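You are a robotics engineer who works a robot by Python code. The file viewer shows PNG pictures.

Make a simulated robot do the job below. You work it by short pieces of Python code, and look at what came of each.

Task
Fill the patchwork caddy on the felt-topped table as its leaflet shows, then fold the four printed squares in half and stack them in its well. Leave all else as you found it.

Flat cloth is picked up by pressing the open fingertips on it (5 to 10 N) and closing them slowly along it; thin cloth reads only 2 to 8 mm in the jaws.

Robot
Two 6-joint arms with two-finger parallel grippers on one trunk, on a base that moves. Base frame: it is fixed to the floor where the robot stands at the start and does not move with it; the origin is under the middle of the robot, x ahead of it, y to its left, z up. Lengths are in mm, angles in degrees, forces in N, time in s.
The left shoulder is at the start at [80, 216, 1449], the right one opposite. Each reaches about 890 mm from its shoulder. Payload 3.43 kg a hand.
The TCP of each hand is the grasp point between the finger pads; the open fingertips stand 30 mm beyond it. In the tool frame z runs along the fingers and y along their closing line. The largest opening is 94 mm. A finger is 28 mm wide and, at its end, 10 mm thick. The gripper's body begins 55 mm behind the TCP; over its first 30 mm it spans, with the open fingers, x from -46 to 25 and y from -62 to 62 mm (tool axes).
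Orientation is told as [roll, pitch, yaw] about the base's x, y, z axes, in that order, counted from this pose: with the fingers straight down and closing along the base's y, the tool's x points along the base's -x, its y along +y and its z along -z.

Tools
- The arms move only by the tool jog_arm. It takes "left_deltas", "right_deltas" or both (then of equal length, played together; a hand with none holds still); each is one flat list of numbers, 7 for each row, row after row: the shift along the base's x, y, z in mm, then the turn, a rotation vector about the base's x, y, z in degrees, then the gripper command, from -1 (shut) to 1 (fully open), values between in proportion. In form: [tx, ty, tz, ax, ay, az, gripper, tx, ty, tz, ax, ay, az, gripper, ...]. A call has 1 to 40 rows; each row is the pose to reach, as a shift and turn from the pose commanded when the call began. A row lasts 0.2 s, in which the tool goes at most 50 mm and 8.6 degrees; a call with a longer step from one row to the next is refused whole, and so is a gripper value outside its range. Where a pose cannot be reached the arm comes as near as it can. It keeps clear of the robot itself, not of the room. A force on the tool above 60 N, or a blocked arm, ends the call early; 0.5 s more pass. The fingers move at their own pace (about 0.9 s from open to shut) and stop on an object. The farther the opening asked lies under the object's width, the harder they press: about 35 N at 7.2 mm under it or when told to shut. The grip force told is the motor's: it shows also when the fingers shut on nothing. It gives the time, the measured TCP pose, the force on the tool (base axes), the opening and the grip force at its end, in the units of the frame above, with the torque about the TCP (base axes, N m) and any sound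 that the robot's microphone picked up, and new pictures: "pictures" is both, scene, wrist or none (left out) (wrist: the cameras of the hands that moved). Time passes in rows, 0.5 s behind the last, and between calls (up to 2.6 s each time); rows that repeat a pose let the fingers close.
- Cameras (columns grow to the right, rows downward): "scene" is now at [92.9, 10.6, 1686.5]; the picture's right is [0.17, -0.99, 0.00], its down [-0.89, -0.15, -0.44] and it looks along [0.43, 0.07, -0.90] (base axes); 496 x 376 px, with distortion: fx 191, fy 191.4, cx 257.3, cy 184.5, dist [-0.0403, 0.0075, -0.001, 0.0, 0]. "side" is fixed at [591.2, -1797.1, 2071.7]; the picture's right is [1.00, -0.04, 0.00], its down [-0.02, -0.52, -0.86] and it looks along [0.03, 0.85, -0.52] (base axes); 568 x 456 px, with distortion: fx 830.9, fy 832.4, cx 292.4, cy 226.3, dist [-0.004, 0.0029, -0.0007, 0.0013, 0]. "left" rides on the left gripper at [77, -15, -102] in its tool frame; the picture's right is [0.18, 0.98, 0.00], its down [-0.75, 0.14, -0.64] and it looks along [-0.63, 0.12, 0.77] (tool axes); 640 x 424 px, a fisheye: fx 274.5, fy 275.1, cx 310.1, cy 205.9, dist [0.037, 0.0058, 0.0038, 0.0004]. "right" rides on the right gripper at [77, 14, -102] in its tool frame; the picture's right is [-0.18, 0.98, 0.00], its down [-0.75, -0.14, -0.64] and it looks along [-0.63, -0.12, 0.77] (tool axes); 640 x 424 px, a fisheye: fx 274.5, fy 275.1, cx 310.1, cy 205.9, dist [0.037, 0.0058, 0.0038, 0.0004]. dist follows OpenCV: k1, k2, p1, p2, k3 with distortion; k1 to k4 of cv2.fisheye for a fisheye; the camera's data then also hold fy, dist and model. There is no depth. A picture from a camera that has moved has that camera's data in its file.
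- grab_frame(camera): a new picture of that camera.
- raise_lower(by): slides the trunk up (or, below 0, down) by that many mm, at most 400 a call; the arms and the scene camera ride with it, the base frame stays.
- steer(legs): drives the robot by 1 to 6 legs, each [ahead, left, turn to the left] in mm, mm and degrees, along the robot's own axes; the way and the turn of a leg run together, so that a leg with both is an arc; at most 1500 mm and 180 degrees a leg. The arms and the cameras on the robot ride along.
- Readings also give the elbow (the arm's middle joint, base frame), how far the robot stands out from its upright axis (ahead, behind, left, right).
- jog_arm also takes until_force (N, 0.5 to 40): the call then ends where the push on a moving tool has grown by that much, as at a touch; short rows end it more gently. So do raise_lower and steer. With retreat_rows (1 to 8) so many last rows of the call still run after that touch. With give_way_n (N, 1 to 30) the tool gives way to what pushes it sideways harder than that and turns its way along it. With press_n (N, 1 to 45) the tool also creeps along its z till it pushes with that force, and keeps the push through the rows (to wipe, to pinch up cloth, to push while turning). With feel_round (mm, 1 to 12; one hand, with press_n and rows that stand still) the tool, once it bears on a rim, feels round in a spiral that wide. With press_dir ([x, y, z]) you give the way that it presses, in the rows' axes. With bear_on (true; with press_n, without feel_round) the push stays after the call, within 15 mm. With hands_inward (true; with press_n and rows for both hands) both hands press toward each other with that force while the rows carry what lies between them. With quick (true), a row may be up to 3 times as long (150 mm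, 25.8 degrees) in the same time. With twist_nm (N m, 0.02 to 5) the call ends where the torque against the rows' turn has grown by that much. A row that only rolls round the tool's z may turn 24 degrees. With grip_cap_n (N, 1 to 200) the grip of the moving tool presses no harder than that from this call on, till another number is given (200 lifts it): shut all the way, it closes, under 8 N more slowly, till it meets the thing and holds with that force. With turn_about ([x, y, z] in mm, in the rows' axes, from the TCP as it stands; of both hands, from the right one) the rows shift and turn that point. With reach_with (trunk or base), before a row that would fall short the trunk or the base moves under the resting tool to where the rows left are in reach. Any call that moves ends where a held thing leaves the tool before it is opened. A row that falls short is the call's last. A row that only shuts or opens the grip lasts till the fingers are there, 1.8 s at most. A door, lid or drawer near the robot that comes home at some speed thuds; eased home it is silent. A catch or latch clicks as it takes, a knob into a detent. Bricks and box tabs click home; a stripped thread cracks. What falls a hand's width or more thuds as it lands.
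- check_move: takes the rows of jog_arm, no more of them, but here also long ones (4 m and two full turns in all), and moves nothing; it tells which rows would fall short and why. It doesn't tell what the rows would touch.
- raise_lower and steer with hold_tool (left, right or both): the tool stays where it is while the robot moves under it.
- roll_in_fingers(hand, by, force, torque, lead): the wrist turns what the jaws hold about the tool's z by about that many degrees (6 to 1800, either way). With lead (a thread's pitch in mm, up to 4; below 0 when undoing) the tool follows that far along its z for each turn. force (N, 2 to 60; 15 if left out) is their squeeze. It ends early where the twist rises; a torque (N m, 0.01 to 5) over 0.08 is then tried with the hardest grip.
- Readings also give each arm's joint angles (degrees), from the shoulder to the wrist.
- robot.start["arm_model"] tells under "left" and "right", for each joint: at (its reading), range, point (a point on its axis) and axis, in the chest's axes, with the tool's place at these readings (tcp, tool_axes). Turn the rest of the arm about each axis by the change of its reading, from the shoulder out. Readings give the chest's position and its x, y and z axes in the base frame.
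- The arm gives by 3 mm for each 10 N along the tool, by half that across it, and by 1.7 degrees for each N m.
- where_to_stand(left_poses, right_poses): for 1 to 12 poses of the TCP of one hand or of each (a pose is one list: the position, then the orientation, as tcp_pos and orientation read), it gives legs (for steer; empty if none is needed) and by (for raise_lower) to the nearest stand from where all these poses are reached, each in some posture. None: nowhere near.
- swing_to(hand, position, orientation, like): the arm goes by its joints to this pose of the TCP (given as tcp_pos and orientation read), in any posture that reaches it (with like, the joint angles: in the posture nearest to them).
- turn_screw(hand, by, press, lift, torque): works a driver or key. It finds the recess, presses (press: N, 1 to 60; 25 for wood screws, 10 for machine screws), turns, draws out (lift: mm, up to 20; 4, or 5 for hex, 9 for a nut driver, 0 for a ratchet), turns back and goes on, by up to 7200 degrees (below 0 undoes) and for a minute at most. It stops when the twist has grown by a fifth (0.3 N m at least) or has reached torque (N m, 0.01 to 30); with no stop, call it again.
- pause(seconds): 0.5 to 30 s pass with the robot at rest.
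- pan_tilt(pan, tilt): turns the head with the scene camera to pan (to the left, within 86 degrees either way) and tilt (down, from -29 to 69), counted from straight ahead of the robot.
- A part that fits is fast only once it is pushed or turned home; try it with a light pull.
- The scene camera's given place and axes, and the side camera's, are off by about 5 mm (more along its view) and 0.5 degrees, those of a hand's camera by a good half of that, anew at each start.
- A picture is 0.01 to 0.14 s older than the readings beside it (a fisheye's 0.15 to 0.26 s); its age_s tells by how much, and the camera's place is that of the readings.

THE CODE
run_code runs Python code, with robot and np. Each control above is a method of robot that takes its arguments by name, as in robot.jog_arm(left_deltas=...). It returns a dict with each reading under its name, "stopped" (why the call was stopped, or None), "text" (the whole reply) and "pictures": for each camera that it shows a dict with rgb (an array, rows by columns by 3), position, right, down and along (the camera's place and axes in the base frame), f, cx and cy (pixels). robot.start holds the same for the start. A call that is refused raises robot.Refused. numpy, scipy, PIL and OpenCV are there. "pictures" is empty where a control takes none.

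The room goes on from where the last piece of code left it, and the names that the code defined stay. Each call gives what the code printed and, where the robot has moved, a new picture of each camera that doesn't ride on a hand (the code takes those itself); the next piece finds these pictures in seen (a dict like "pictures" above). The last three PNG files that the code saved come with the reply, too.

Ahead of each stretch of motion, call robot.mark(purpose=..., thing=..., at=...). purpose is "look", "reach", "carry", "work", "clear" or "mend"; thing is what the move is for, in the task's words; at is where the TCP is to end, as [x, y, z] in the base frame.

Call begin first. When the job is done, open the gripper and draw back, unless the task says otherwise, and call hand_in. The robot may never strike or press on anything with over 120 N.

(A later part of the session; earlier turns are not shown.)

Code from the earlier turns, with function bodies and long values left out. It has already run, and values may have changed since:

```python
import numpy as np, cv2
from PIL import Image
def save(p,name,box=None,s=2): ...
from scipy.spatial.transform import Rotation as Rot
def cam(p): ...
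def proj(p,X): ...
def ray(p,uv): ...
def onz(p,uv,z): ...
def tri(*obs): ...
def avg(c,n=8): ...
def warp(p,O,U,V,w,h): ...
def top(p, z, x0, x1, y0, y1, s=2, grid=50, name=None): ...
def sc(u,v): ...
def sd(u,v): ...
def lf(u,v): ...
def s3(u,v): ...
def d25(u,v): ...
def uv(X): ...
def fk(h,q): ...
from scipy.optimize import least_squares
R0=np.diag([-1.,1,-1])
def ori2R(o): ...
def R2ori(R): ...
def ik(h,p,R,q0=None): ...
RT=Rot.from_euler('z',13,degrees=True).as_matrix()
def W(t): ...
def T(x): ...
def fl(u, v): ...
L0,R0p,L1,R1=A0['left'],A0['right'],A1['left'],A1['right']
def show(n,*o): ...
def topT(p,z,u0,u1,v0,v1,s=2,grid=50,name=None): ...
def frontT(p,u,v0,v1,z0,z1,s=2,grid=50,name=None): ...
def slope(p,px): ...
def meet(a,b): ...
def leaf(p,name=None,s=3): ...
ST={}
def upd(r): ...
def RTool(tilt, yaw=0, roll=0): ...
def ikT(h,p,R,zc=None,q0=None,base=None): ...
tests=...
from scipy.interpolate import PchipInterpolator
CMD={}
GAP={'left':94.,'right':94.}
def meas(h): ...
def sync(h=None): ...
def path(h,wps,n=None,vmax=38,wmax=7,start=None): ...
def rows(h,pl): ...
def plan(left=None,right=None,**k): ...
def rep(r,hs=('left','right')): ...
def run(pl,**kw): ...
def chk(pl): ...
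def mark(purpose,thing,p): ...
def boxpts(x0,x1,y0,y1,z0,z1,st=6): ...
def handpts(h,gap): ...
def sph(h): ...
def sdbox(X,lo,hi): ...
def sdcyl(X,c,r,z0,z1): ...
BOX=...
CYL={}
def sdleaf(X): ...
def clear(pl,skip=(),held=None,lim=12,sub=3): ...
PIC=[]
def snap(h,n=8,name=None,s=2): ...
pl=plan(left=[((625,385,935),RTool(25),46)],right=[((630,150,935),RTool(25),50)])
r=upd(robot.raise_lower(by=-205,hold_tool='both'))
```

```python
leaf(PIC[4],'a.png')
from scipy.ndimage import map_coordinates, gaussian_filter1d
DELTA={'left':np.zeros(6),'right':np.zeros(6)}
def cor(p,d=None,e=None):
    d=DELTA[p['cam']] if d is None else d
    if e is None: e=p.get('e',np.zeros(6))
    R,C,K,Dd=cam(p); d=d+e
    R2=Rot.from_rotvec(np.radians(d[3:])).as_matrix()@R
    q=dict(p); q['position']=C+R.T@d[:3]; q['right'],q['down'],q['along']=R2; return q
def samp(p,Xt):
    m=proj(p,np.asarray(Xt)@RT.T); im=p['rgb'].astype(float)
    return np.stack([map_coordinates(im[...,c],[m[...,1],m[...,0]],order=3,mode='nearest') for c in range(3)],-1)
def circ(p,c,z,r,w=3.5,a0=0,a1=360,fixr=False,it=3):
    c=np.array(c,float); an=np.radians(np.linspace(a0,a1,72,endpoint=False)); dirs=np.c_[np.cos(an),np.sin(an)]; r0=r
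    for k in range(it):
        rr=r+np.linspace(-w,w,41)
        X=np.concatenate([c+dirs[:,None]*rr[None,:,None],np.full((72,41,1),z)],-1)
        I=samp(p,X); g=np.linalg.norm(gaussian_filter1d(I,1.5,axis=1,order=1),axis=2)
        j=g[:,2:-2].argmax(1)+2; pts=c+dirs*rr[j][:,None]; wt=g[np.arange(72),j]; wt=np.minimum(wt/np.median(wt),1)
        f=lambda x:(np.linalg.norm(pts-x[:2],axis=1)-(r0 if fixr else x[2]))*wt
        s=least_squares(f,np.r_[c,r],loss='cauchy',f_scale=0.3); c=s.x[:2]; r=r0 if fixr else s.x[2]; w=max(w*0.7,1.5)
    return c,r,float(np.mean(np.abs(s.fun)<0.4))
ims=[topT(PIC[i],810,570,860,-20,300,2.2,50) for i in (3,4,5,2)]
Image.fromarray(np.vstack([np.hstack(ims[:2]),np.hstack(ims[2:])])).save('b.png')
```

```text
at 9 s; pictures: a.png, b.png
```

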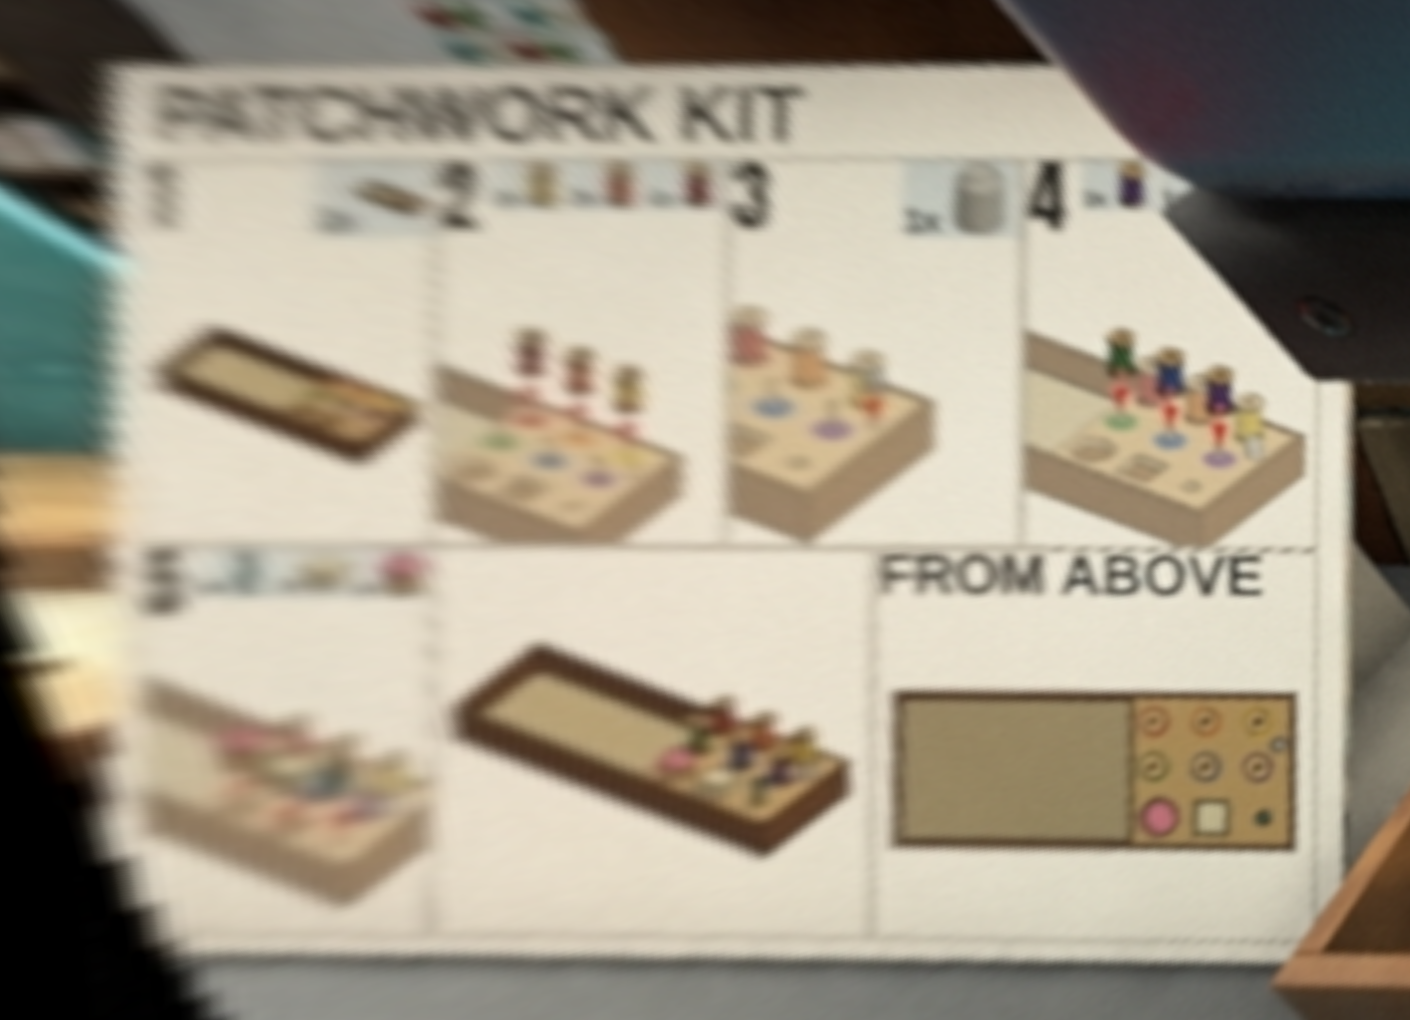

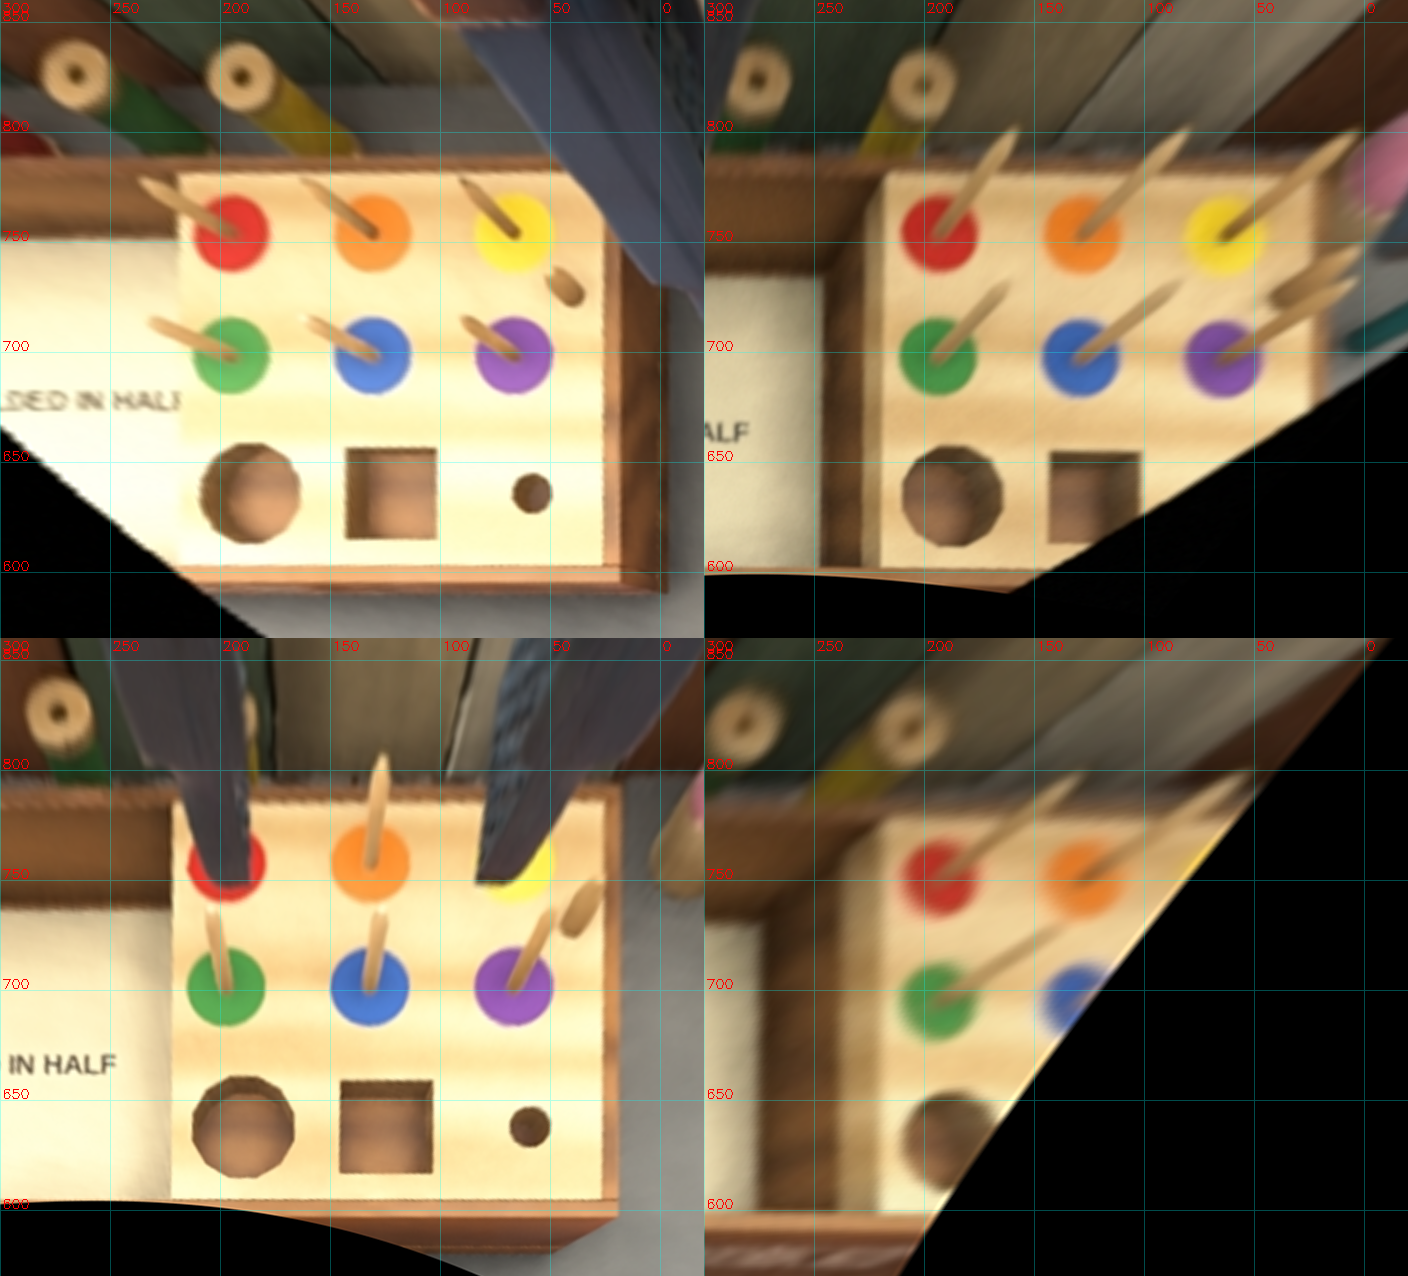

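```python
OBS=[]  # (pic index, name, pixel, sigma)
PT={}   # name -> table xyz ; 
ZG={}   # name -> z group
ZV={'deck':810.,'spool':804.,'table':760.5}
def addc(i,name,c,z,r,grp=None,sig=0.35,verbose=True,**k):
    p=cor(PIC[i]); c2,r2,q=circ(p,c,z,r,**k)
    if verbose: print(i,name,c2,round(r2,2),round(q,2))
    OBS[:]=[o for o in OBS if not(o[0]==i and o[1]==name)]
    if q>0.5:
        OBS.append((i,name,proj(p,W([*c2,z])),sig)); PT.setdefault(name,np.r_[c2,z])
        if grp: ZG[name]=grp
    return c2,r2
def addp(i,name,px,z,grp=None,sig=0.7):
    OBS.append((i,name,np.array(px,float),sig)); PT.setdefault(name,T(onz(cor(PIC[i]),px,z)))
    if grp: ZG[name]=grp
def addt(i,name,uvv,z,grp=None,sig=0.6): addp(i,name,proj(cor(PIC[i]),W([*uvv,z])),z,grp,sig)
G={'dR':(754,194),'dO':(754,130),'dY':(754,66),'dG':(698,194),'dB':(698,130),'dP':(698,66)}
for i,off,names in [(3,(0,0),'ROYGBP'),(4,(-1,-2),'ROYGBP'),(5,(3,2),'OGBP'),(2,(-3,-2),'RG')]:
    for n in names: addc(i,'d'+n,np.array(G['d'+n])+off,810,17.5,'deck',sig=0.35 if i!=2 else 0.6)
for i,c in [(3,(636,186)),(4,(635,187)),(5,(637,189))]: addc(i,'round',c,810,22.7,'deck')
addc(0,'round',T(onz(PIC[0],lf(457,410),810))[:2],810,22.7,'deck')
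for i,c in [(3,(636,58)),(5,(638,59))]: addc(i,'hole',c,810,9,'deck')
for i,n,px in [(3,'sY',fl(199,458)),(3,'sG',fl(136,468)),(3,'sR',fl(76,485)),(3,'sP',fl(47,492)),(3,'sO',fl(678,526)),(1,'sO',lf(1136,358)),(0,'sO',lf(141,486)),(2,'sY',fl(1172,359)),(2,'sG',fl(1115,343)),
  (4,'sY',fl(957,528)),(4,'sG',fl(855,515)),(4,'sR',fl(735,503)),(4,'sP',fl(667,494)),(5,'sG',fl(436,517)),(5,'sR',fl(328,538)),(5,'sP',fl(272,546)),(5,'sB',fl(216,553)),(5,'sO',fl(1099,494))]:
    addc(i,n,T(onz(PIC[i],px,804))[:2],804,4.3,'spool',sig=0.5,w=2.5)
```

```text
3 dR [754.  195.1] 17.29 0.93
3 dO [754.1 130.8] 17.63 0.96
3 dY [754.3  66.3] 17.62 0.74
3 dG [698.5 195. ] 17.48 0.97
3 dB [698.5 130.7] 17.4 0.99
3 dP [698.6  66.4] 17.48 1.0
4 dR [753.9 193. ] 17.28 0.96
4 dO [753.3 128.2] 17.47 0.9
4 dY [753.1  62.7] 17.3 0.57
4 dG [698.  193.7] 17.54 0.99
4 dB [697.4 128.8] 17.41 0.96
4 dP [696.8  64.1] 17.39 0.92
5 dO [757.7 131.8] 17.87 0.99
5 dG [701.4 197.4] 17.83 1.0
5 dB [701.5 132.1] 17.83 1.0
5 dP [701.6  66.6] 17.87 0.99
2 dR [750.9 192.6] 16.74 0.78
2 dG [694.9 193.4] 17.14 0.67
3 round [635.9 186.3] 22.93 0.85
4 round [634.5 187.3] 23.09 0.94
5 round [637.9 189.6] 23.4 0.88
0 round [631.6 186. ] 22.89 0.85
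3 hole [635.8  58.2] 9.03 1.0
5 hole [638.   59.3] 9.25 1.0
3 sY [830.8 197.3] 3.93 0.92
3 sG [832.  274.2] 3.71 0.82
3 sR [825.2 354.6] 3.93 0.81
3 sP [822.5 400.9] 3.87 0.89
3 sO [ 719.3 -164.3] 4.07 1.0
1 sO [ 715.9 -167.8] 3.83 0.72
0 sO [ 712.9 -167.5] 3.99 0.9
2 sY [829. 195.] 3.69 0.65
2 sG [829.7 273.5] 3.82 0.86
4 sY [831.2 195.2] 4.24 0.86
4 sG [833.6 272.8] 3.89 0.92
4 sR [827.4 354.5] 3.55 0.85
4 sP [825.2 401. ] 3.51 0.67
5 sG [835.7 277.1] 4.02 0.89
5 sR [829.  358.4] 3.79 0.93
5 sP [826.3 405.6] 4.14 0.72
5 sB [823.  457.7] 4.11 0.74
5 sO [ 722.5 -168.3] 4.03 0.9
at 9 s; pictures: none, as the robot has not moved
```

```python
from scipy import ndimage as ndi
def blobs(i,u0,u1,v0,v1,z=761):
    p=cor(PIC[i]); s=2; im=topT(p,z,u0,u1,v0,v1,s,0).astype(float); m=im.min(2)
    lab,n=ndi.label(m>165); out=[]
    for k in range(1,n+1):
        yy,xx=np.nonzero(lab==k); a=len(yy)/s/s
        if 150<a<600 and np.ptp(yy)/s<36 and np.ptp(xx)/s<36: out.append((u1-yy.mean()/s,v1-xx.mean()/s,a))
    return np.array(out)
b0=blobs(0,350,560,250,900); b2=blobs(2,350,560,250,900)
k=0
for a in b0:
    d=np.hypot(*(b2[:,:2]-a[:2]).T); j=d.argmin()
    if d[j]<6 and abs(b2[j,2]/a[2]-1)<0.2:
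        addt(0,'m%d'%k,a[:2],761,'table',0.5); addt(2,'m%d'%k,b2[j,:2],761,'table',0.5); k+=1
print(k,'motifs')
def g22(x,y,ox=0,oy=0): return (860-(y-oy)/2.2,300-(x-ox)/2.2)
for i,ox,oy,cs in [(3,0,0,[(345,448),(437,448),(437,539),(345,539)]),(4,704,0,[(1049,452),(1141,452),None,(1050,543)]),(5,0,638,[(340,1081),(433,1081),(433,1173),(340,1173)])]:
    for j,c in enumerate(cs):
        if c: addt(i,'sq%d'%j,g22(*c,ox,oy),810,'deck',0.6)
for i,px in [(1,lf(1089,144)),(3,fl(807,826)),(0,lf(51,306))]: addp(i,'pinkFR',px,760.5,'table',1.0)
for i,px in [(0,lf(1087,260)),(2,fl(722,605)),(4,fl(128,761))]: addp(i,'tealFL',px,760.5,'table',1.0)
for i,px in [(1,lf(1190,371)),(3,fl(546,486)),(5,fl(990,481))]: addp(i,'needle',px,805,None,0.8)
for i,px in [(4,fl(487,488)),(5,fl(135,577))]: addp(i,'cadBL',px,810,'deck',1.0)
for i,px in [(4,fl(293,711)),(0,lf(987,349))]: addp(i,'cadFL',px,810,'deck',1.0)
for i,px in [(5,fl(1021,724)),(0,lf(219,371)),(3,fl(358,783))]: addp(i,'cadFR',px,810,'deck',1.2)
TOOLOBS=[]
def ba(verbose=True):
    names=[n for n in PT if sum(o[1]==n for o in OBS)>=1]; groups=list(ZV); pics=sorted({o[0] for o in OBS})
    def unpack(x):
        k=12; zz=dict(zip(groups,x[k:k+len(groups)])); k+=len(groups)
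        E={i:x[k+6*j:k+6*j+6] for j,i in enumerate(pics)}; k+=6*len(pics); X={}
        for n in names:
            if n in ZG: X[n]=np.r_[x[k:k+2],zz[ZG[n]]]; k+=2
            else: X[n]=x[k:k+3]; k+=3
        return {'left':x[:6],'right':x[6:12]},zz,E,X
    x0=np.r_[DELTA['left'],DELTA['right'],[ZV[g] for g in groups],np.zeros(6*len(pics)),np.concatenate([PT[n][:2] if n in ZG else PT[n] for n in names])]
    by={i:[o for o in OBS if o[0]==i] for i in pics}
    def f(x):
        d,zz,E,X=unpack(x); res=[]
        for i in pics:
            p=cor(PIC[i],d[PIC[i]['cam']],E[i]); o=by[i]
            res.append(((proj(p,np.array([X[a[1]] for a in o])@RT.T)-np.array([a[2] for a in o]))/np.array([a[3] for a in o])[:,None]).ravel())
        for h in d: res.append(d[h]/np.array([2,2,2,.25,.25,.25]))
        for i in pics: res.append(E[i]/np.array([.5,.5,.5,.08,.08,.08]))
        for fn in TOOLOBS: res.append(fn(d,zz,X))
        return np.concatenate(res)
    s=least_squares(f,x0,loss='soft_l1'); d,zz,E,X=unpack(s.x)
    for h in d: DELTA[h]=d[h].copy()
    ZV.update(zz); PT.update(X)
    for i in pics: PIC[i]['e']=E[i].copy()
    cov=np.linalg.pinv(s.jac.T@s.jac); sd=np.sqrt(np.diag(cov))
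    if verbose:
        with np.printoptions(precision=2):
            print('rms',np.sqrt(np.mean(s.fun**2)),DELTA,'sd',sd[:15],ZV)
            for i in pics: print(i,E[i])
        for n in names:
            if n[0]!='m': print(n,X[n],end='; ')
        print()
ba()
def toolpic(p,Xtool):
    P_,R_=p['tcp']; return (np.asarray(Xtool,float)@R_.T+P_)@RT.T
def overlay(p,lines,name=None,box=None,s=4,col=(255,0,0)):
    q=cor(p); x0,y0,x1,y1=box if box else (0,0,640,424)
    im=np.array(Image.fromarray(p['rgb'][::-1,::-1]).crop((x0,y0,x1,y1)).resize((int((x1-x0)*s),int((y1-y0)*s)),Image.BICUBIC))
    for Ln in lines:
        m=proj(q,np.asarray(Ln)); m=np.array([639,423])-m; m=(m-[x0,y0]+.5)*s-.5
        if len(m)==1: cv2.circle(im,tuple(int(round(a)) for a in m[0]),2,col,-1)
        else: cv2.polylines(im,[np.round(m*8).astype(np.int32)],False,col,1,cv2.LINE_AA,3)
    if name: Image.fromarray(im).save(name)
    return im
def seg(*pts,n=8): return np.vstack([np.linspace(pts[i],pts[i+1],n) for i in range(len(pts)-1)])
def fingers(p):
    g=p['gap']/2; return [toolpic(p,seg((14,s*g,-40),(14,s*g,30),(-14,s*g,30),(-14,s*g,-10))) for s in(1,-1)]+[toolpic(p,seg((14,s*g,30),(14,s*(g+10),30),(14,s*(g+10),5))) for s in(1,-1)]
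overlay(PIC[4],fingers(PIC[4]),'a.png',(210,150,460,320),5);overlay(PIC[5],fingers(PIC[5]),'b.png',(200,150,450,320),5);
```

```text
19 motifs
rms 0.3790130623857481 {'left': array([ 1.74,  1.52, -1.93, -0.14, -0.27,  0.12]), 'right': array([-2.16, -0.74, -2.97, -0.23, -0.04, -0.23])} sd [2.04 1.49 1.57 0.16 0.1  0.1  2.23 1.49 1.65 0.17 0.11 0.1  1.56 1.66
 1.65] {'deck': np.float64(810.4582122660205), 'spool': np.float64(804.1419824874212), 'table': np.float64(761.2578725202766)}
0 [ 0.14  0.22 -0.1   0.03  0.01  0.05]
1 [-0.05  0.   -0.02  0.01 -0.   -0.  ]
2 [-0.11  0.24  0.02  0.01  0.    0.01]
3 [ 0.05  0.03  0.05 -0.01  0.01 -0.01]
4 [ 0.06 -0.47 -0.01 -0.06 -0.04 -0.04]
5 [-0.09 -0.07 -0.14 -0.01 -0.01 -0.01]
dR [752.5 195.9 810.5]; dO [752.2 131.1 810.5]; dY [752.1  66.  810.5]; dG [696.8 196.3 810.5]; dB [696.5 131.3 810.5]; dP [696.2  66.3 810.5]; round [633.5 188.6 810.5]; hole [633.2  58.8 810.5]; sY [830.2 198.4 804.1]; sG [831.7 276.2 804.1]; sR [825.4 357.8 804.1]; sP [822.8 404.6 804.1]; sO [ 715.9 -165.6  804.1]; sB [820.  457.7 804.1]; sq0 [654.  144.6 810.5]; sq1 [654.  102.5 810.5]; sq2 [612.3 102.5 810.5]; sq3 [612.4 144.5 810.5]; pinkFR [ 540.2 -200.9  761.3]; tealFL [548.1 628.2 761.3]; needle [755.8 -91.7 807.6]; cadBL [787.1 517.9 810.5]; cadFL [595.7 522.9 810.5]; cadFR [592.6  19.2 810.5];
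at 9 s; pictures: a.png, b.png
```

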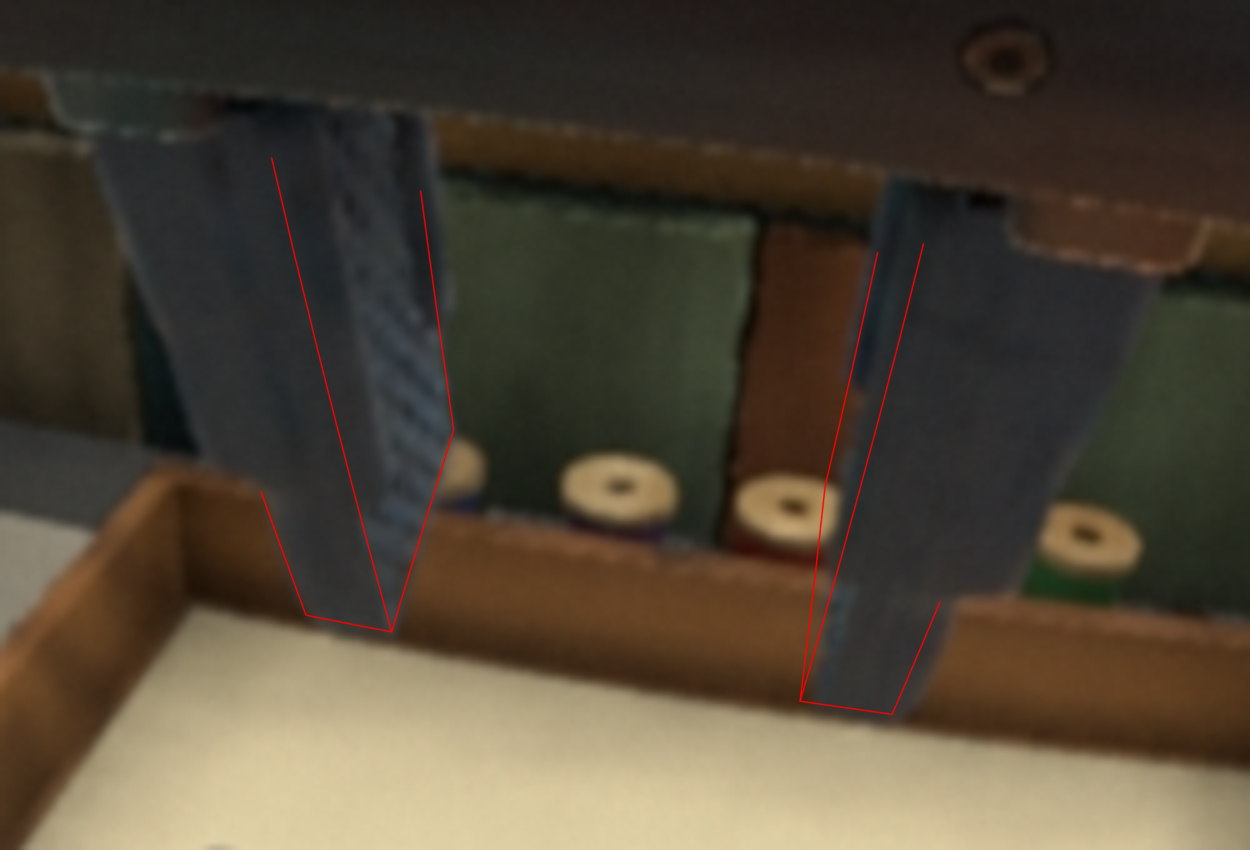

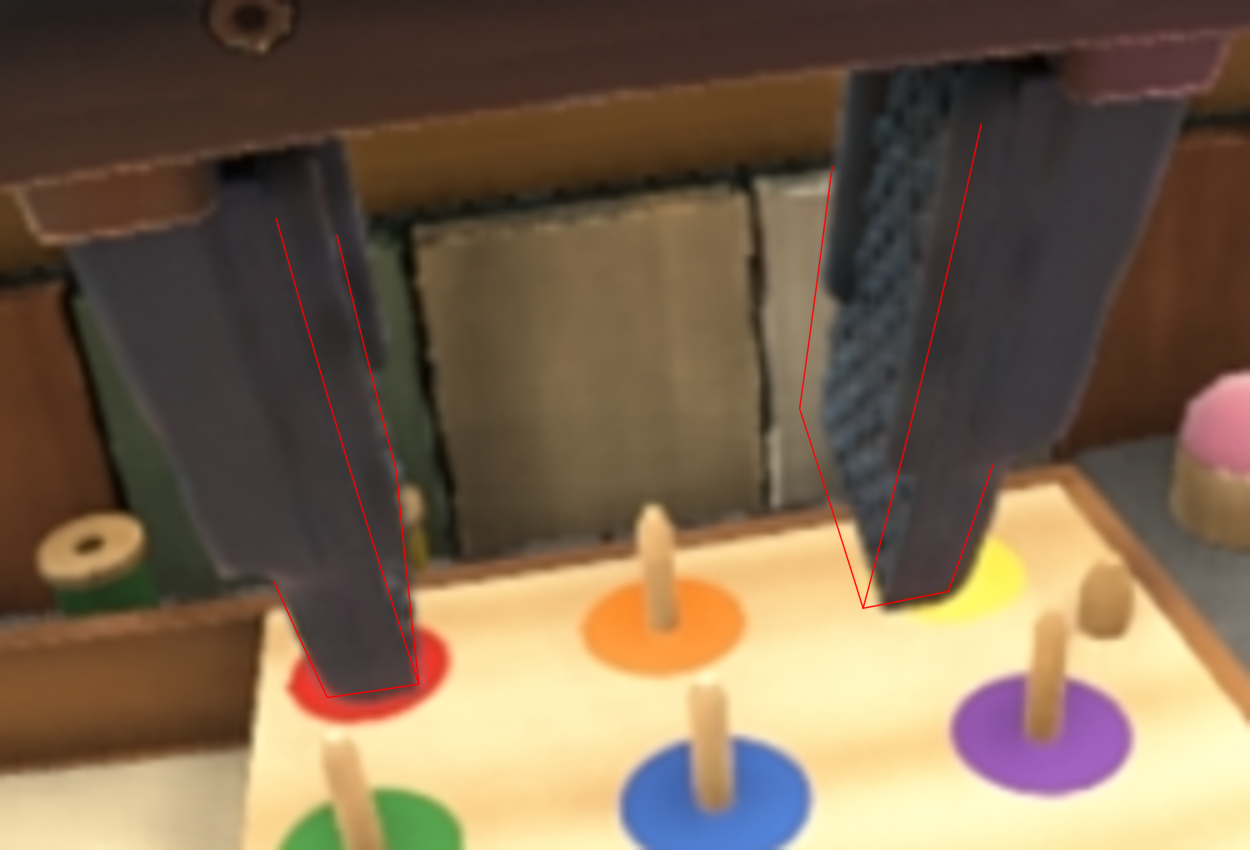

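```python
def unflip(x,y,box,s): return np.array([639-((x+.5)/s-.5+box[0]),423-((y+.5)/s-.5+box[1])])
def darkc(p,px,r=7):
    x,y=[int(round(a)) for a in px]; c=np.array(px,float)
    I=p['rgb'].astype(float).sum(2); an=np.linspace(0,2*np.pi,36,endpoint=False)
    best=None
    for dx in np.arange(-3,3.1,.25):
        for dy in np.arange(-3,3.1,.25):
            f=lambda rr: map_coordinates(I,[c[1]+dy+rr*np.sin(an),c[0]+dx+rr*np.cos(an)],order=1).mean()
            sc_=f(r*0.85)-f(r*0.25)
            if best is None or sc_>best[0]: best=(sc_,c+[dx,dy])
    return best[1]
SCR={'left':[darkc(PIC[4],fl(*a),r) for a,r in[((371,279),6),((481,285),7),((822,323),8),((962,348),7)]],
     'right':[darkc(PIC[5],fl(*a),r) for a,r in[((361,330),7),((499,305),8),((838,269),7),((945,264),6)]]}
print(SCR)
TIP={'left':[unflip(390,636,(210,150),5),unflip(815,705,(210,150),5)],'right':[unflip(417,691,(200,150),5),unflip(885,611,(200,150),5)]}
def toolray(p,px):
    C,d=ray(p,px); P_,R_=p['tcp']; return R_.T@(T(C)-P_),R_.T@T(d)
def toolfn(d,zz,X):
    res=[]; S_={}; tp={}
    for h,i in(('left',4),('right',5)):
        p=cor(PIC[i],d[h],np.zeros(6)); a=[]
        for px in SCR[h]:
            C,dd=toolray(p,px); a.append(C+dd*(25-C[0])/dd[0])
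        a=np.array(a); S_[h]=a
        res+=[(a[0,1]+a[3,1])/0.4,(a[1,1]+a[2,1])/0.4]+list((a[:,2]-a[:,2].mean())/0.25)
        b=[]
        for px in TIP[h]:
            C,dd=toolray(p,px); b.append(C+dd*(30-C[2])/dd[2])
        b=np.array(b); tp[h]=b; res+=[b[:,1].mean()/0.3,(b[:,0].mean()-14)/0.8]
    res+=list(((S_['left']-S_['right'])[:,1:]/0.3).ravel())+[(tp['left'][:,0].mean()-tp['right'][:,0].mean())/0.4]
    toolfn.last=(S_,tp)
    return np.array(res)
print(toolfn(DELTA,None,None),toolfn.last)
TOOLOBS[:]=[toolfn]; ba(); print(toolfn(DELTA,None,None),toolfn.last)
```

```text
{'left': [array([453.8, 283. ]), array([399.5, 280. ]), array([228. , 261.2]), array([158.5, 249. ])], 'right': [array([458.8, 257.5]), array([389.5, 270. ]), array([219.8, 288.2]), array([166. , 290.8])]}
[-4.7 -4.8 -0.3  0.   0.   0.3 -3.  -0.4 -4.3 -4.2  0.2  0.   0.1 -0.2
 -3.4  0.9 -1.3 -2.3 -0.9 -1.8  0.2 -1.9  0.8 -1.4 -2.5] ({'left': array([[ 25. ,  38.7, -64.7],
       [ 25. ,  20.8, -64.7],
       [ 25. , -22.7, -64.7],
       [ 25. , -40.6, -64.6]]), 'right': array([[ 25. ,  39.1, -64.1],
       [ 25. ,  21.1, -64.1],
       [ 25. , -22.8, -64.1],
       [ 25. , -40.9, -64.2]])}, {'left': array([[ 13.9,  22.5,  30. ],
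       [ 13.5, -24.3,  30. ]]), 'right': array([[ 14.7,  24.8,  30. ],
       [ 14.8, -26.8,  30. ]])})
rms 0.3753350720240553 {'left': array([ 2.63,  1.5 , -1.89, -0.15, -0.29,  0.17]), 'right': array([-1.38, -0.53, -2.99, -0.21, -0.09, -0.23])} sd [0.17 0.67 1.4  0.14 0.08 0.07 0.18 0.67 1.41 0.16 0.09 0.08 1.31 1.4
 1.54] {'deck': np.float64(810.6251790889928), 'spool': np.float64(804.3410980976386), 'table': np.float64(761.2971106787872)}
0 [ 0.1   0.31 -0.15  0.04  0.01  0.04]
1 [-0.07 -0.03  0.    0.    0.    0.01]
2 [-0.13  0.25  0.02  0.02  0.01  0.01]
3 [ 0.05 -0.    0.09 -0.01  0.02  0.01]
4 [ 0.07 -0.29  0.01 -0.04 -0.04 -0.05]
5 [-0.07 -0.17 -0.18 -0.03 -0.01  0.  ]
dR [752.7 196.9 810.6]; dO [752.5 132.  810.6]; dY [752.4  67.  810.6]; dG [696.9 197.3 810.6]; dB [696.7 132.3 810.6]; dP [696.5  67.3 810.6]; round [633.7 189.6 810.6]; hole [633.4  59.7 810.6]; sY [830.4 199.5 804.3]; sG [831.8 277.2 804.3]; sR [825.5 358.9 804.3]; sP [822.9 405.7 804.3]; sO [ 716.3 -164.6  804.3]; sB [820.1 458.9 804.3]; sq0 [654.2 145.5 810.6]; sq1 [654.2 103.4 810.6]; sq2 [612.5 103.3 810.6]; sq3 [612.6 145.4 810.6]; pinkFR [ 540.6 -200.1  761.3]; tealFL [547.9 629.  761.3]; needle [756.2 -90.7 807.8]; cadBL [787.1 518.9 810.6]; cadFL [595.5 523.7 810.6]; cadFR [592.9  20.1 810.6]; 
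[ 0.1  0.  -0.2  0.1 -0.1  0.1 -0.1 -0.1  0.1  0.1  0.1  0.   0.1 -0.2
 -0.6  0.3  0.2 -0.2  0.   0.1 -0.2 -0.1 -0.1  0.3 -0.9] ({'left': array([[ 25. ,  39.8, -64.5],
       [ 25. ,  21.9, -64.5],
       [ 25. , -21.9, -64.5],
       [ 25. , -39.8, -64.4]]), 'right': array([[ 25. ,  39.8, -64.5],
       [ 25. ,  21.9, -64.5],
       [ 25. , -21.8, -64.5],
       [ 25. , -39.8, -64.5]])}, {'left': array([[ 14.1,  23.4,  30. ],
       [ 13.7, -23.4,  30. ]]), 'right': array([[ 14.2,  25.6,  30. ],
       [ 14.3, -26. ,  30. ]])})
at 9 s; pictures: none, as the robot has not moved
```

```python
def ring(c,z,r,n=40,a0=0,a1=360): a=np.radians(np.linspace(a0,a1,n)); return np.c_[c[0]+r*np.cos(a),c[1]+r*np.sin(a),np.full(n,z)]@RT.T
def triT(*o):
    X,e=tri(*[(cor(PIC[i]),px) for i,px in o]); return T(X),e
b5=lambda x,y: unflip(x,y,(200,150),5)
print('pegO tip',triT((5,b5(654,505)),(4,fl(1106,560)),(3,fl(211,506))))
print('pegB tip',triT((5,b5(707,677)),(4,fl(1149,624)),(3,fl(189,584))))
print('pegT tip',triT((5,b5(1108,562)),(4,fl(1219,613)),(3,fl(329,541))))
def radialview(p,c,z0,z1,w=40,s=8):
    q=cor(p); C=T(q['position']); d=np.array([c[0]-C[0],c[1]-C[1],0]); d/=np.linalg.norm(d); rt=np.array([d[1],-d[0],0])
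    im=warp(q,W(np.array([c[0],c[1],z1])-rt*w/2),W(rt/s),[0,0,-1/s],int(w*s),int((z1-z0)*s)).copy(); ov=im.copy()
    for z in range(int(np.ceil(z0/10)*10),int(z1),10):
        cv2.line(ov,(0,int((z1-z)*s)),(im.shape[1],int((z1-z)*s)),(0,255,255),1); cv2.putText(im,str(z),(1,int((z1-z)*s)-2),0,0.4,(255,0,0),1)
    for k in np.arange(-(w//20)*10,w/2+.1,10): cv2.line(ov,(int((w/2+k)*s),0),(int((w/2+k)*s),im.shape[0]),(0,255,255),1)
    return cv2.addWeighted(im,0.7,ov,0.3,0)
Image.fromarray(np.hstack([radialview(PIC[5],PT['dB'],790,870),radialview(PIC[5],(727.5,40),790,870),radialview(PIC[3],(727.5,40),790,870),radialview(PIC[4],(727.5,40),790,870)])).save('a.png')
Image.fromarray(np.hstack([radialview(PIC[5],PT['sO'],740,830,50,7),radialview(PIC[5],PT['needle'],740,830,30,7),radialview(PIC[5],(801,-53),740,830,60,7),radialview(PIC[5],(794,-166),740,830,60,7)])).save('b.png')
```

```text
pegO tip (array([754.3, 131.1, 839.3]), [1.0, 0.5, 1.4])
pegB tip (array([699.1, 131.6, 837.8]), [0.6, 0.4, 0.9])
pegT tip (array([725.4,  40.4, 826. ]), [0.3, 0.4, 0.2])
at 9 s; pictures: a.png, b.png
```

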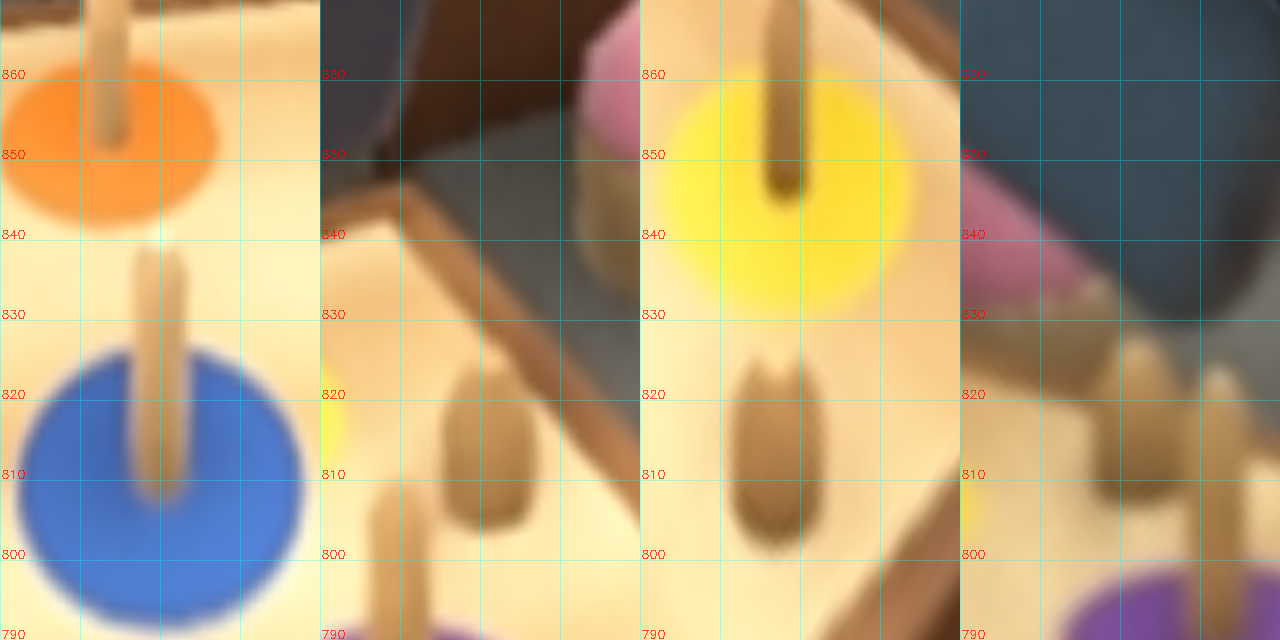

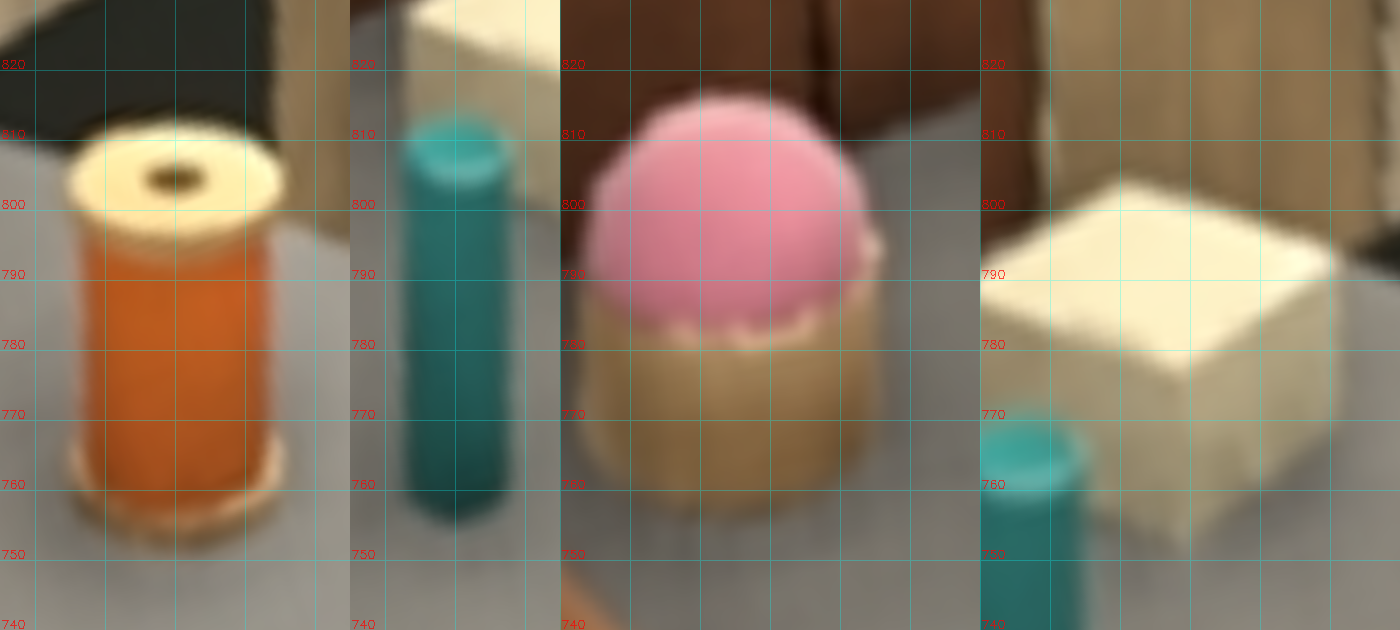

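```python
BOX.update({'table':([273,-235,700],[866,965,761]),'deck':([593,20,760],[789,222,811]),'front':([593,20,760],[602,523,811]),'back':([781,20,760],[789,523,811]),'lwall':([593,514,760],[789,523,811]),'floor':([593,20,760],[789,523,769])})
for n in 'YORPBG': CYL['peg'+n]=(PT['d'+n][:2].copy(),3.5,810,841)
CYL['pegT']=((725,40.4),6,810,825)
SP={'yellow':'Y','green':'G','red':'R','purple':'P','blue':'B','orange':'O'}
for n,k in SP.items(): CYL[n]=(PT['s'+k][:2].copy(),15,760,804.5)
CYL['needle']=((756.2,-90.7),7.5,760,808); CYL['pin']=((800,-54),21.5,760,812); CYL['wax']=((794,-166),27,760,789)
c=PT['sY']
pl=plan(right=[((750,c[1],885),RTool(30),48),((808,c[1],850),RTool(29),46),((c[0]-4,c[1],807),RTool(20),46)],vmax=30)
clear(pl,lim=25); chk(pl)
for p,R,g in pl['right']: print(p,np.degrees(np.arcsin(R[0,2])).round(1))
```

```text
right 11 rows; near: {('finger', 'pegR'): (20.4, 6), ('finger', 'deck'): (18.8, 8), ('finger', 'back'): (18.8, 8), ('ball', 'counter'): (24.4, 8), ('finger', 'yellow'): (8.0, 9), ('finger', 'wall'): (15.2, 10), ('finger', 'table'): (13.0, 10), ('finger', 'green'): (22.7, 10), ('body', 'wall'): (19.4, 10)}
every row is in reach
[641.  157.4 931.6] 25.9
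[662.9 171.  924. ] 27.3
[684.8 182.7 915.4] 28.5
[706.7 191.7 905.8] 29.3
[728.5 197.5 895.6] 29.8
[750.3 199.5 884.8] 30.0
[774.1 199.5 873.5] 29.9
[796.9 199.5 860.3] 29.4
[812.4 199.5 843.6] 28.4
[823.  199.5 820.4] 23.3
[826.4 199.5 807. ] 20.0
at 9 s; pictures: scene, side
```

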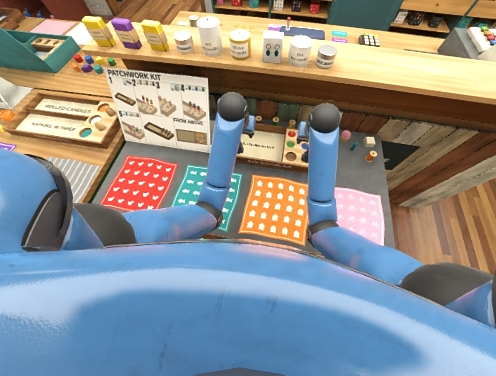

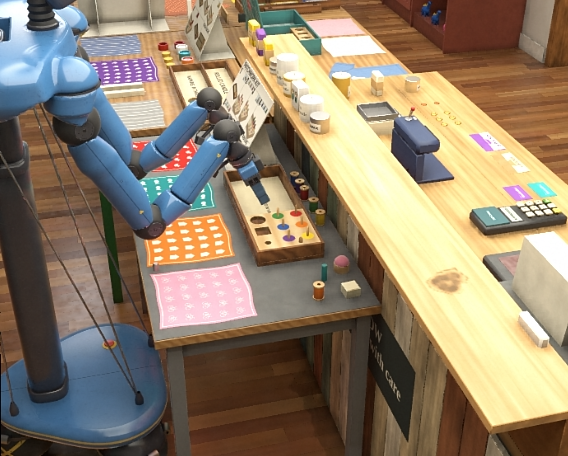

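```python
pl=plan(right=[((730,c[1]-2,895),RTool(30),48),((795,c[1],862),RTool(29),46)],vmax=32)
mark('reach','yellow spool',(c[0]-4,c[1],807))
run(pl); print(ST['chest position'])
p=snap('right',8); i=len(PIC)-1
addc(i,'sY',PT['sY'][:2],804.3,4.1,'spool',w=2.5);circ(cor(p),PT['sY'][:2],804.3,15)
overlay(p,fingers(p)+[ring(PT[n],804.3,15) for n in('sY','sG','sR')],'a.png',(100,120,560,424),3);
```

```text
t 11.5 stopped None
  right T [794.7 198.2 861.8] err [-0.3 -1.3 -0.2] [-0.1  0.1 -0. ] F [-1.7 -1.2  0. ] gap 46.0 gf 0.0
   ["right joints allow a turn about the tool's z of: [150.0, -180.0]"]
[16.5, 262.5, 1244.4]
pic 6 right
6 sY [831.8 199.6] 4.48 1.0
at 11 s; pictures: scene, side, a.png
```

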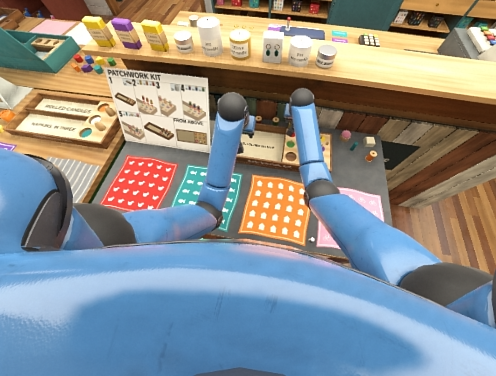

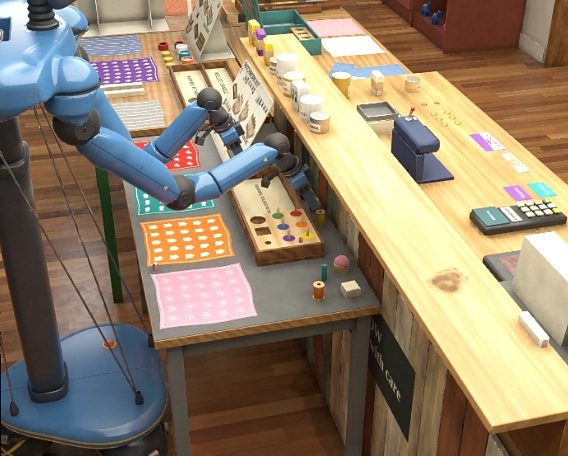

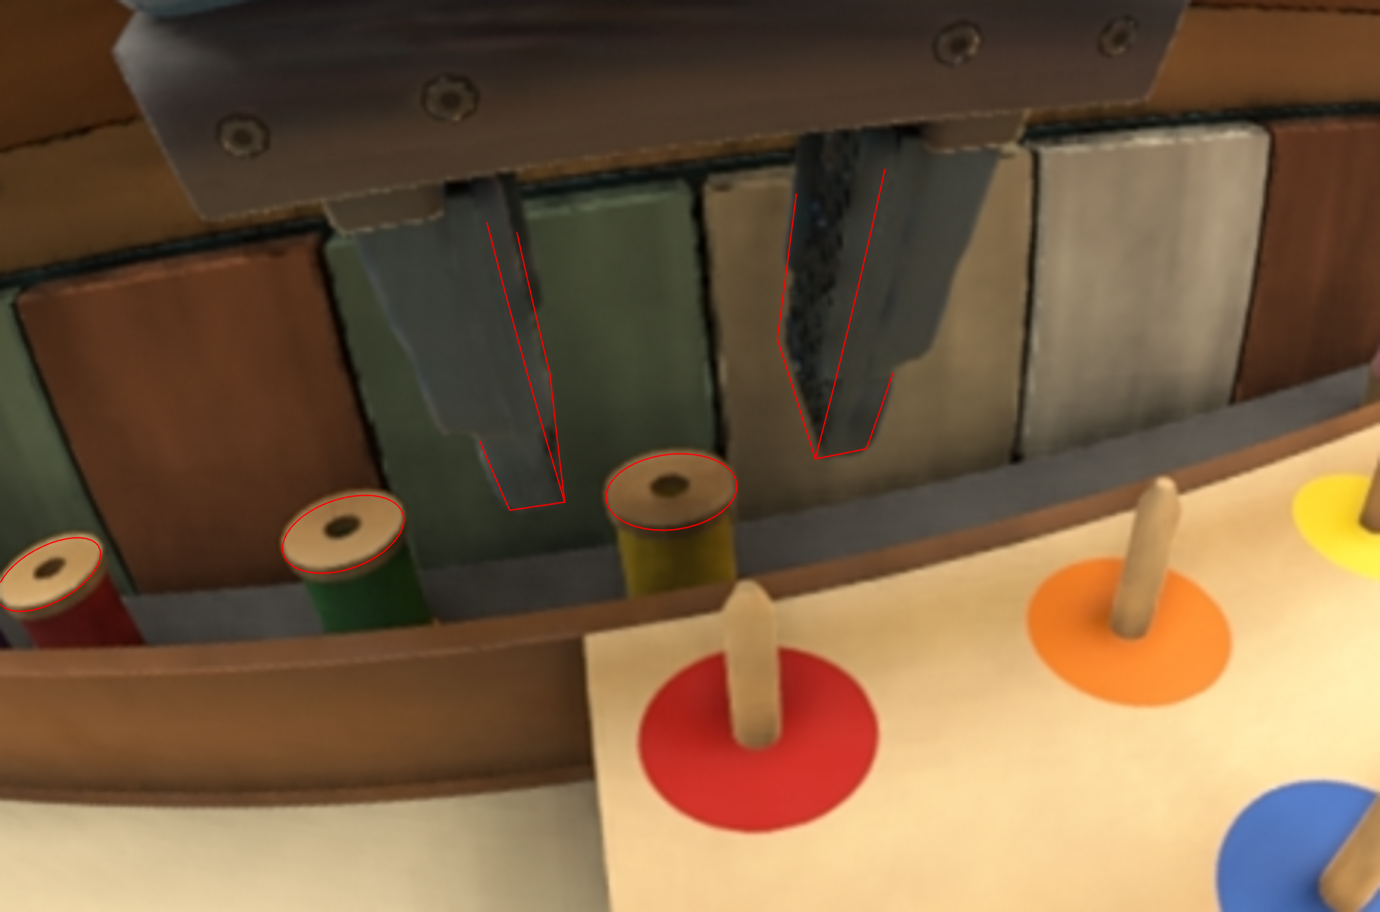

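```python
for n in('dR','dO','dY'): addc(i,n,PT[n][:2],ZV['deck'],17.6,'deck')
for n in('sG','sR'): addc(i,n,PT[n][:2],ZV['spool'],4.2,'spool',w=2.5,sig=0.5)
ba()
sync()
c=PT['sY']
pl=plan(right=[((815,c[1],840),RTool(27),46),((c[0]-4,c[1],807),RTool(20),46)],vmax=22)
clear(pl,lim=18)
run(pl)
p0=snap('right',6)
def grip(h,g=0,cap=None,n=1,**kw):
    hs=[h] if isinstance(h,str) else h
    if cap: kw['grip_cap_n']=cap
    return run({k:[(CMD[k][0],CMD[k][1],g)]*n for k in hs},**kw)
grip('right',0,25)
p=snap('right',8)
box=(220,160,440,340)
Image.fromarray(np.hstack([overlay(q,fingers(q)+[ring(c,804.3,15),ring(c,804.3,4.2)],None,box,3.3) for q in(p0,p)])).save('a.png')
print(circ(cor(p0),c[:2],ZV['spool'],4.2,w=2.5),circ(cor(p),c[:2],ZV['spool'],4.2,w=2.5))
```

```text
6 dR [754.1 197.1] 17.91 1.0
6 dO [753.8 132. ] 17.96 1.0
6 dY [753.7  66.9] 18.03 0.99
6 sG [834.  277.8] 4.43 1.0
6 sR [827.3 359.7] 4.43 1.0
rms 0.3771653356917717 {'left': array([ 2.59,  1.5 , -2.33, -0.08, -0.31,  0.18]), 'right': array([-1.36, -0.55, -3.47, -0.14, -0.09, -0.24])} sd [0.17 0.66 1.32 0.13 0.08 0.07 0.17 0.66 1.33 0.14 0.09 0.07 1.16 1.19
 1.46] {'deck': np.float64(811.0050038549683), 'spool': np.float64(804.839963010857), 'table': np.float64(761.6215726605637)}
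0 [ 0.13  0.29 -0.09  0.04  0.02  0.04]
1 [-0.08 -0.03  0.01  0.    0.01  0.  ]
2 [-0.08  0.23 -0.02  0.01  0.    0.01]
3 [ 0.02  0.05  0.09 -0.01  0.02 -0.01]
4 [ 0.1  -0.16  0.09 -0.02 -0.05 -0.05]
5 [ 0.   -0.02 -0.   -0.01 -0.02 -0.  ]
6 [-0.18 -0.24 -0.31 -0.02  0.    0.02]
dR [753.1 197.1 811. ]; dO [752.8 132.1 811. ]; dY [752.7  67.1 811. ]; dG [697.2 197.3 811. ]; dB [697.  132.3 811. ]; dP [696.7  67.3 811. ]; round [633.8 189.6 811. ]; hole [633.5  59.7 811. ]; sY [830.5 199.6 804.8]; sG [832.4 277.4 804.8]; sR [825.9 359.1 804.8]; sP [823.2 406.  804.8]; sO [ 716.5 -164.6  804.8]; sB [820.5 459.2 804.8]; sq0 [654.4 145.6 811. ]; sq1 [654.4 103.5 811. ]; sq2 [612.6 103.4 811. ]; sq3 [612.7 145.5 811. ]; pinkFR [ 540.7 -200.1  761.6]; tealFL [547.9 629.2 761.6]; needle [756.3 -90.8 808.4]; cadBL [787.5 519.4 811. ]; cadFL [595.5 523.8 811. ]; cadFR [593.   20.1 811. ]; 
right 5 rows; near: {('finger', 'yellow'): (7.9, 2), ('finger', 'wall'): (15.1, 4), ('finger', 'table'): (13.0, 4)}
t 13.0 stopped None
  right T [826.  199.3 807.1] err [-0.5 -0.3  0.1] [ 0.2 -0.2 -0.2] F [-1.9 -0.8  0.6] gap 46.0 gf 0.0
   ["right joints allow a turn about the tool's z of: [150.0, -180.0]"]
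pic 7 right
t 14.7 stopped None
  right T [826.9 199.4 806.8] err [ 0.4 -0.2 -0.2] [ 0.2 -0.1 -0.2] F [-3.  -1.3  1.8] gap 28.5 gf 20.5
   ["right joints allow a turn about the tool's z of: [150.0, -180.0]"]
pic 8 right
(array([830.7, 200.2]), np.float64(4.408520528710266), 1.0) (array([831. , 199.4]), np.float64(4.408602053648465), 1.0)
at 15 s; pictures: scene, side, a.png
```

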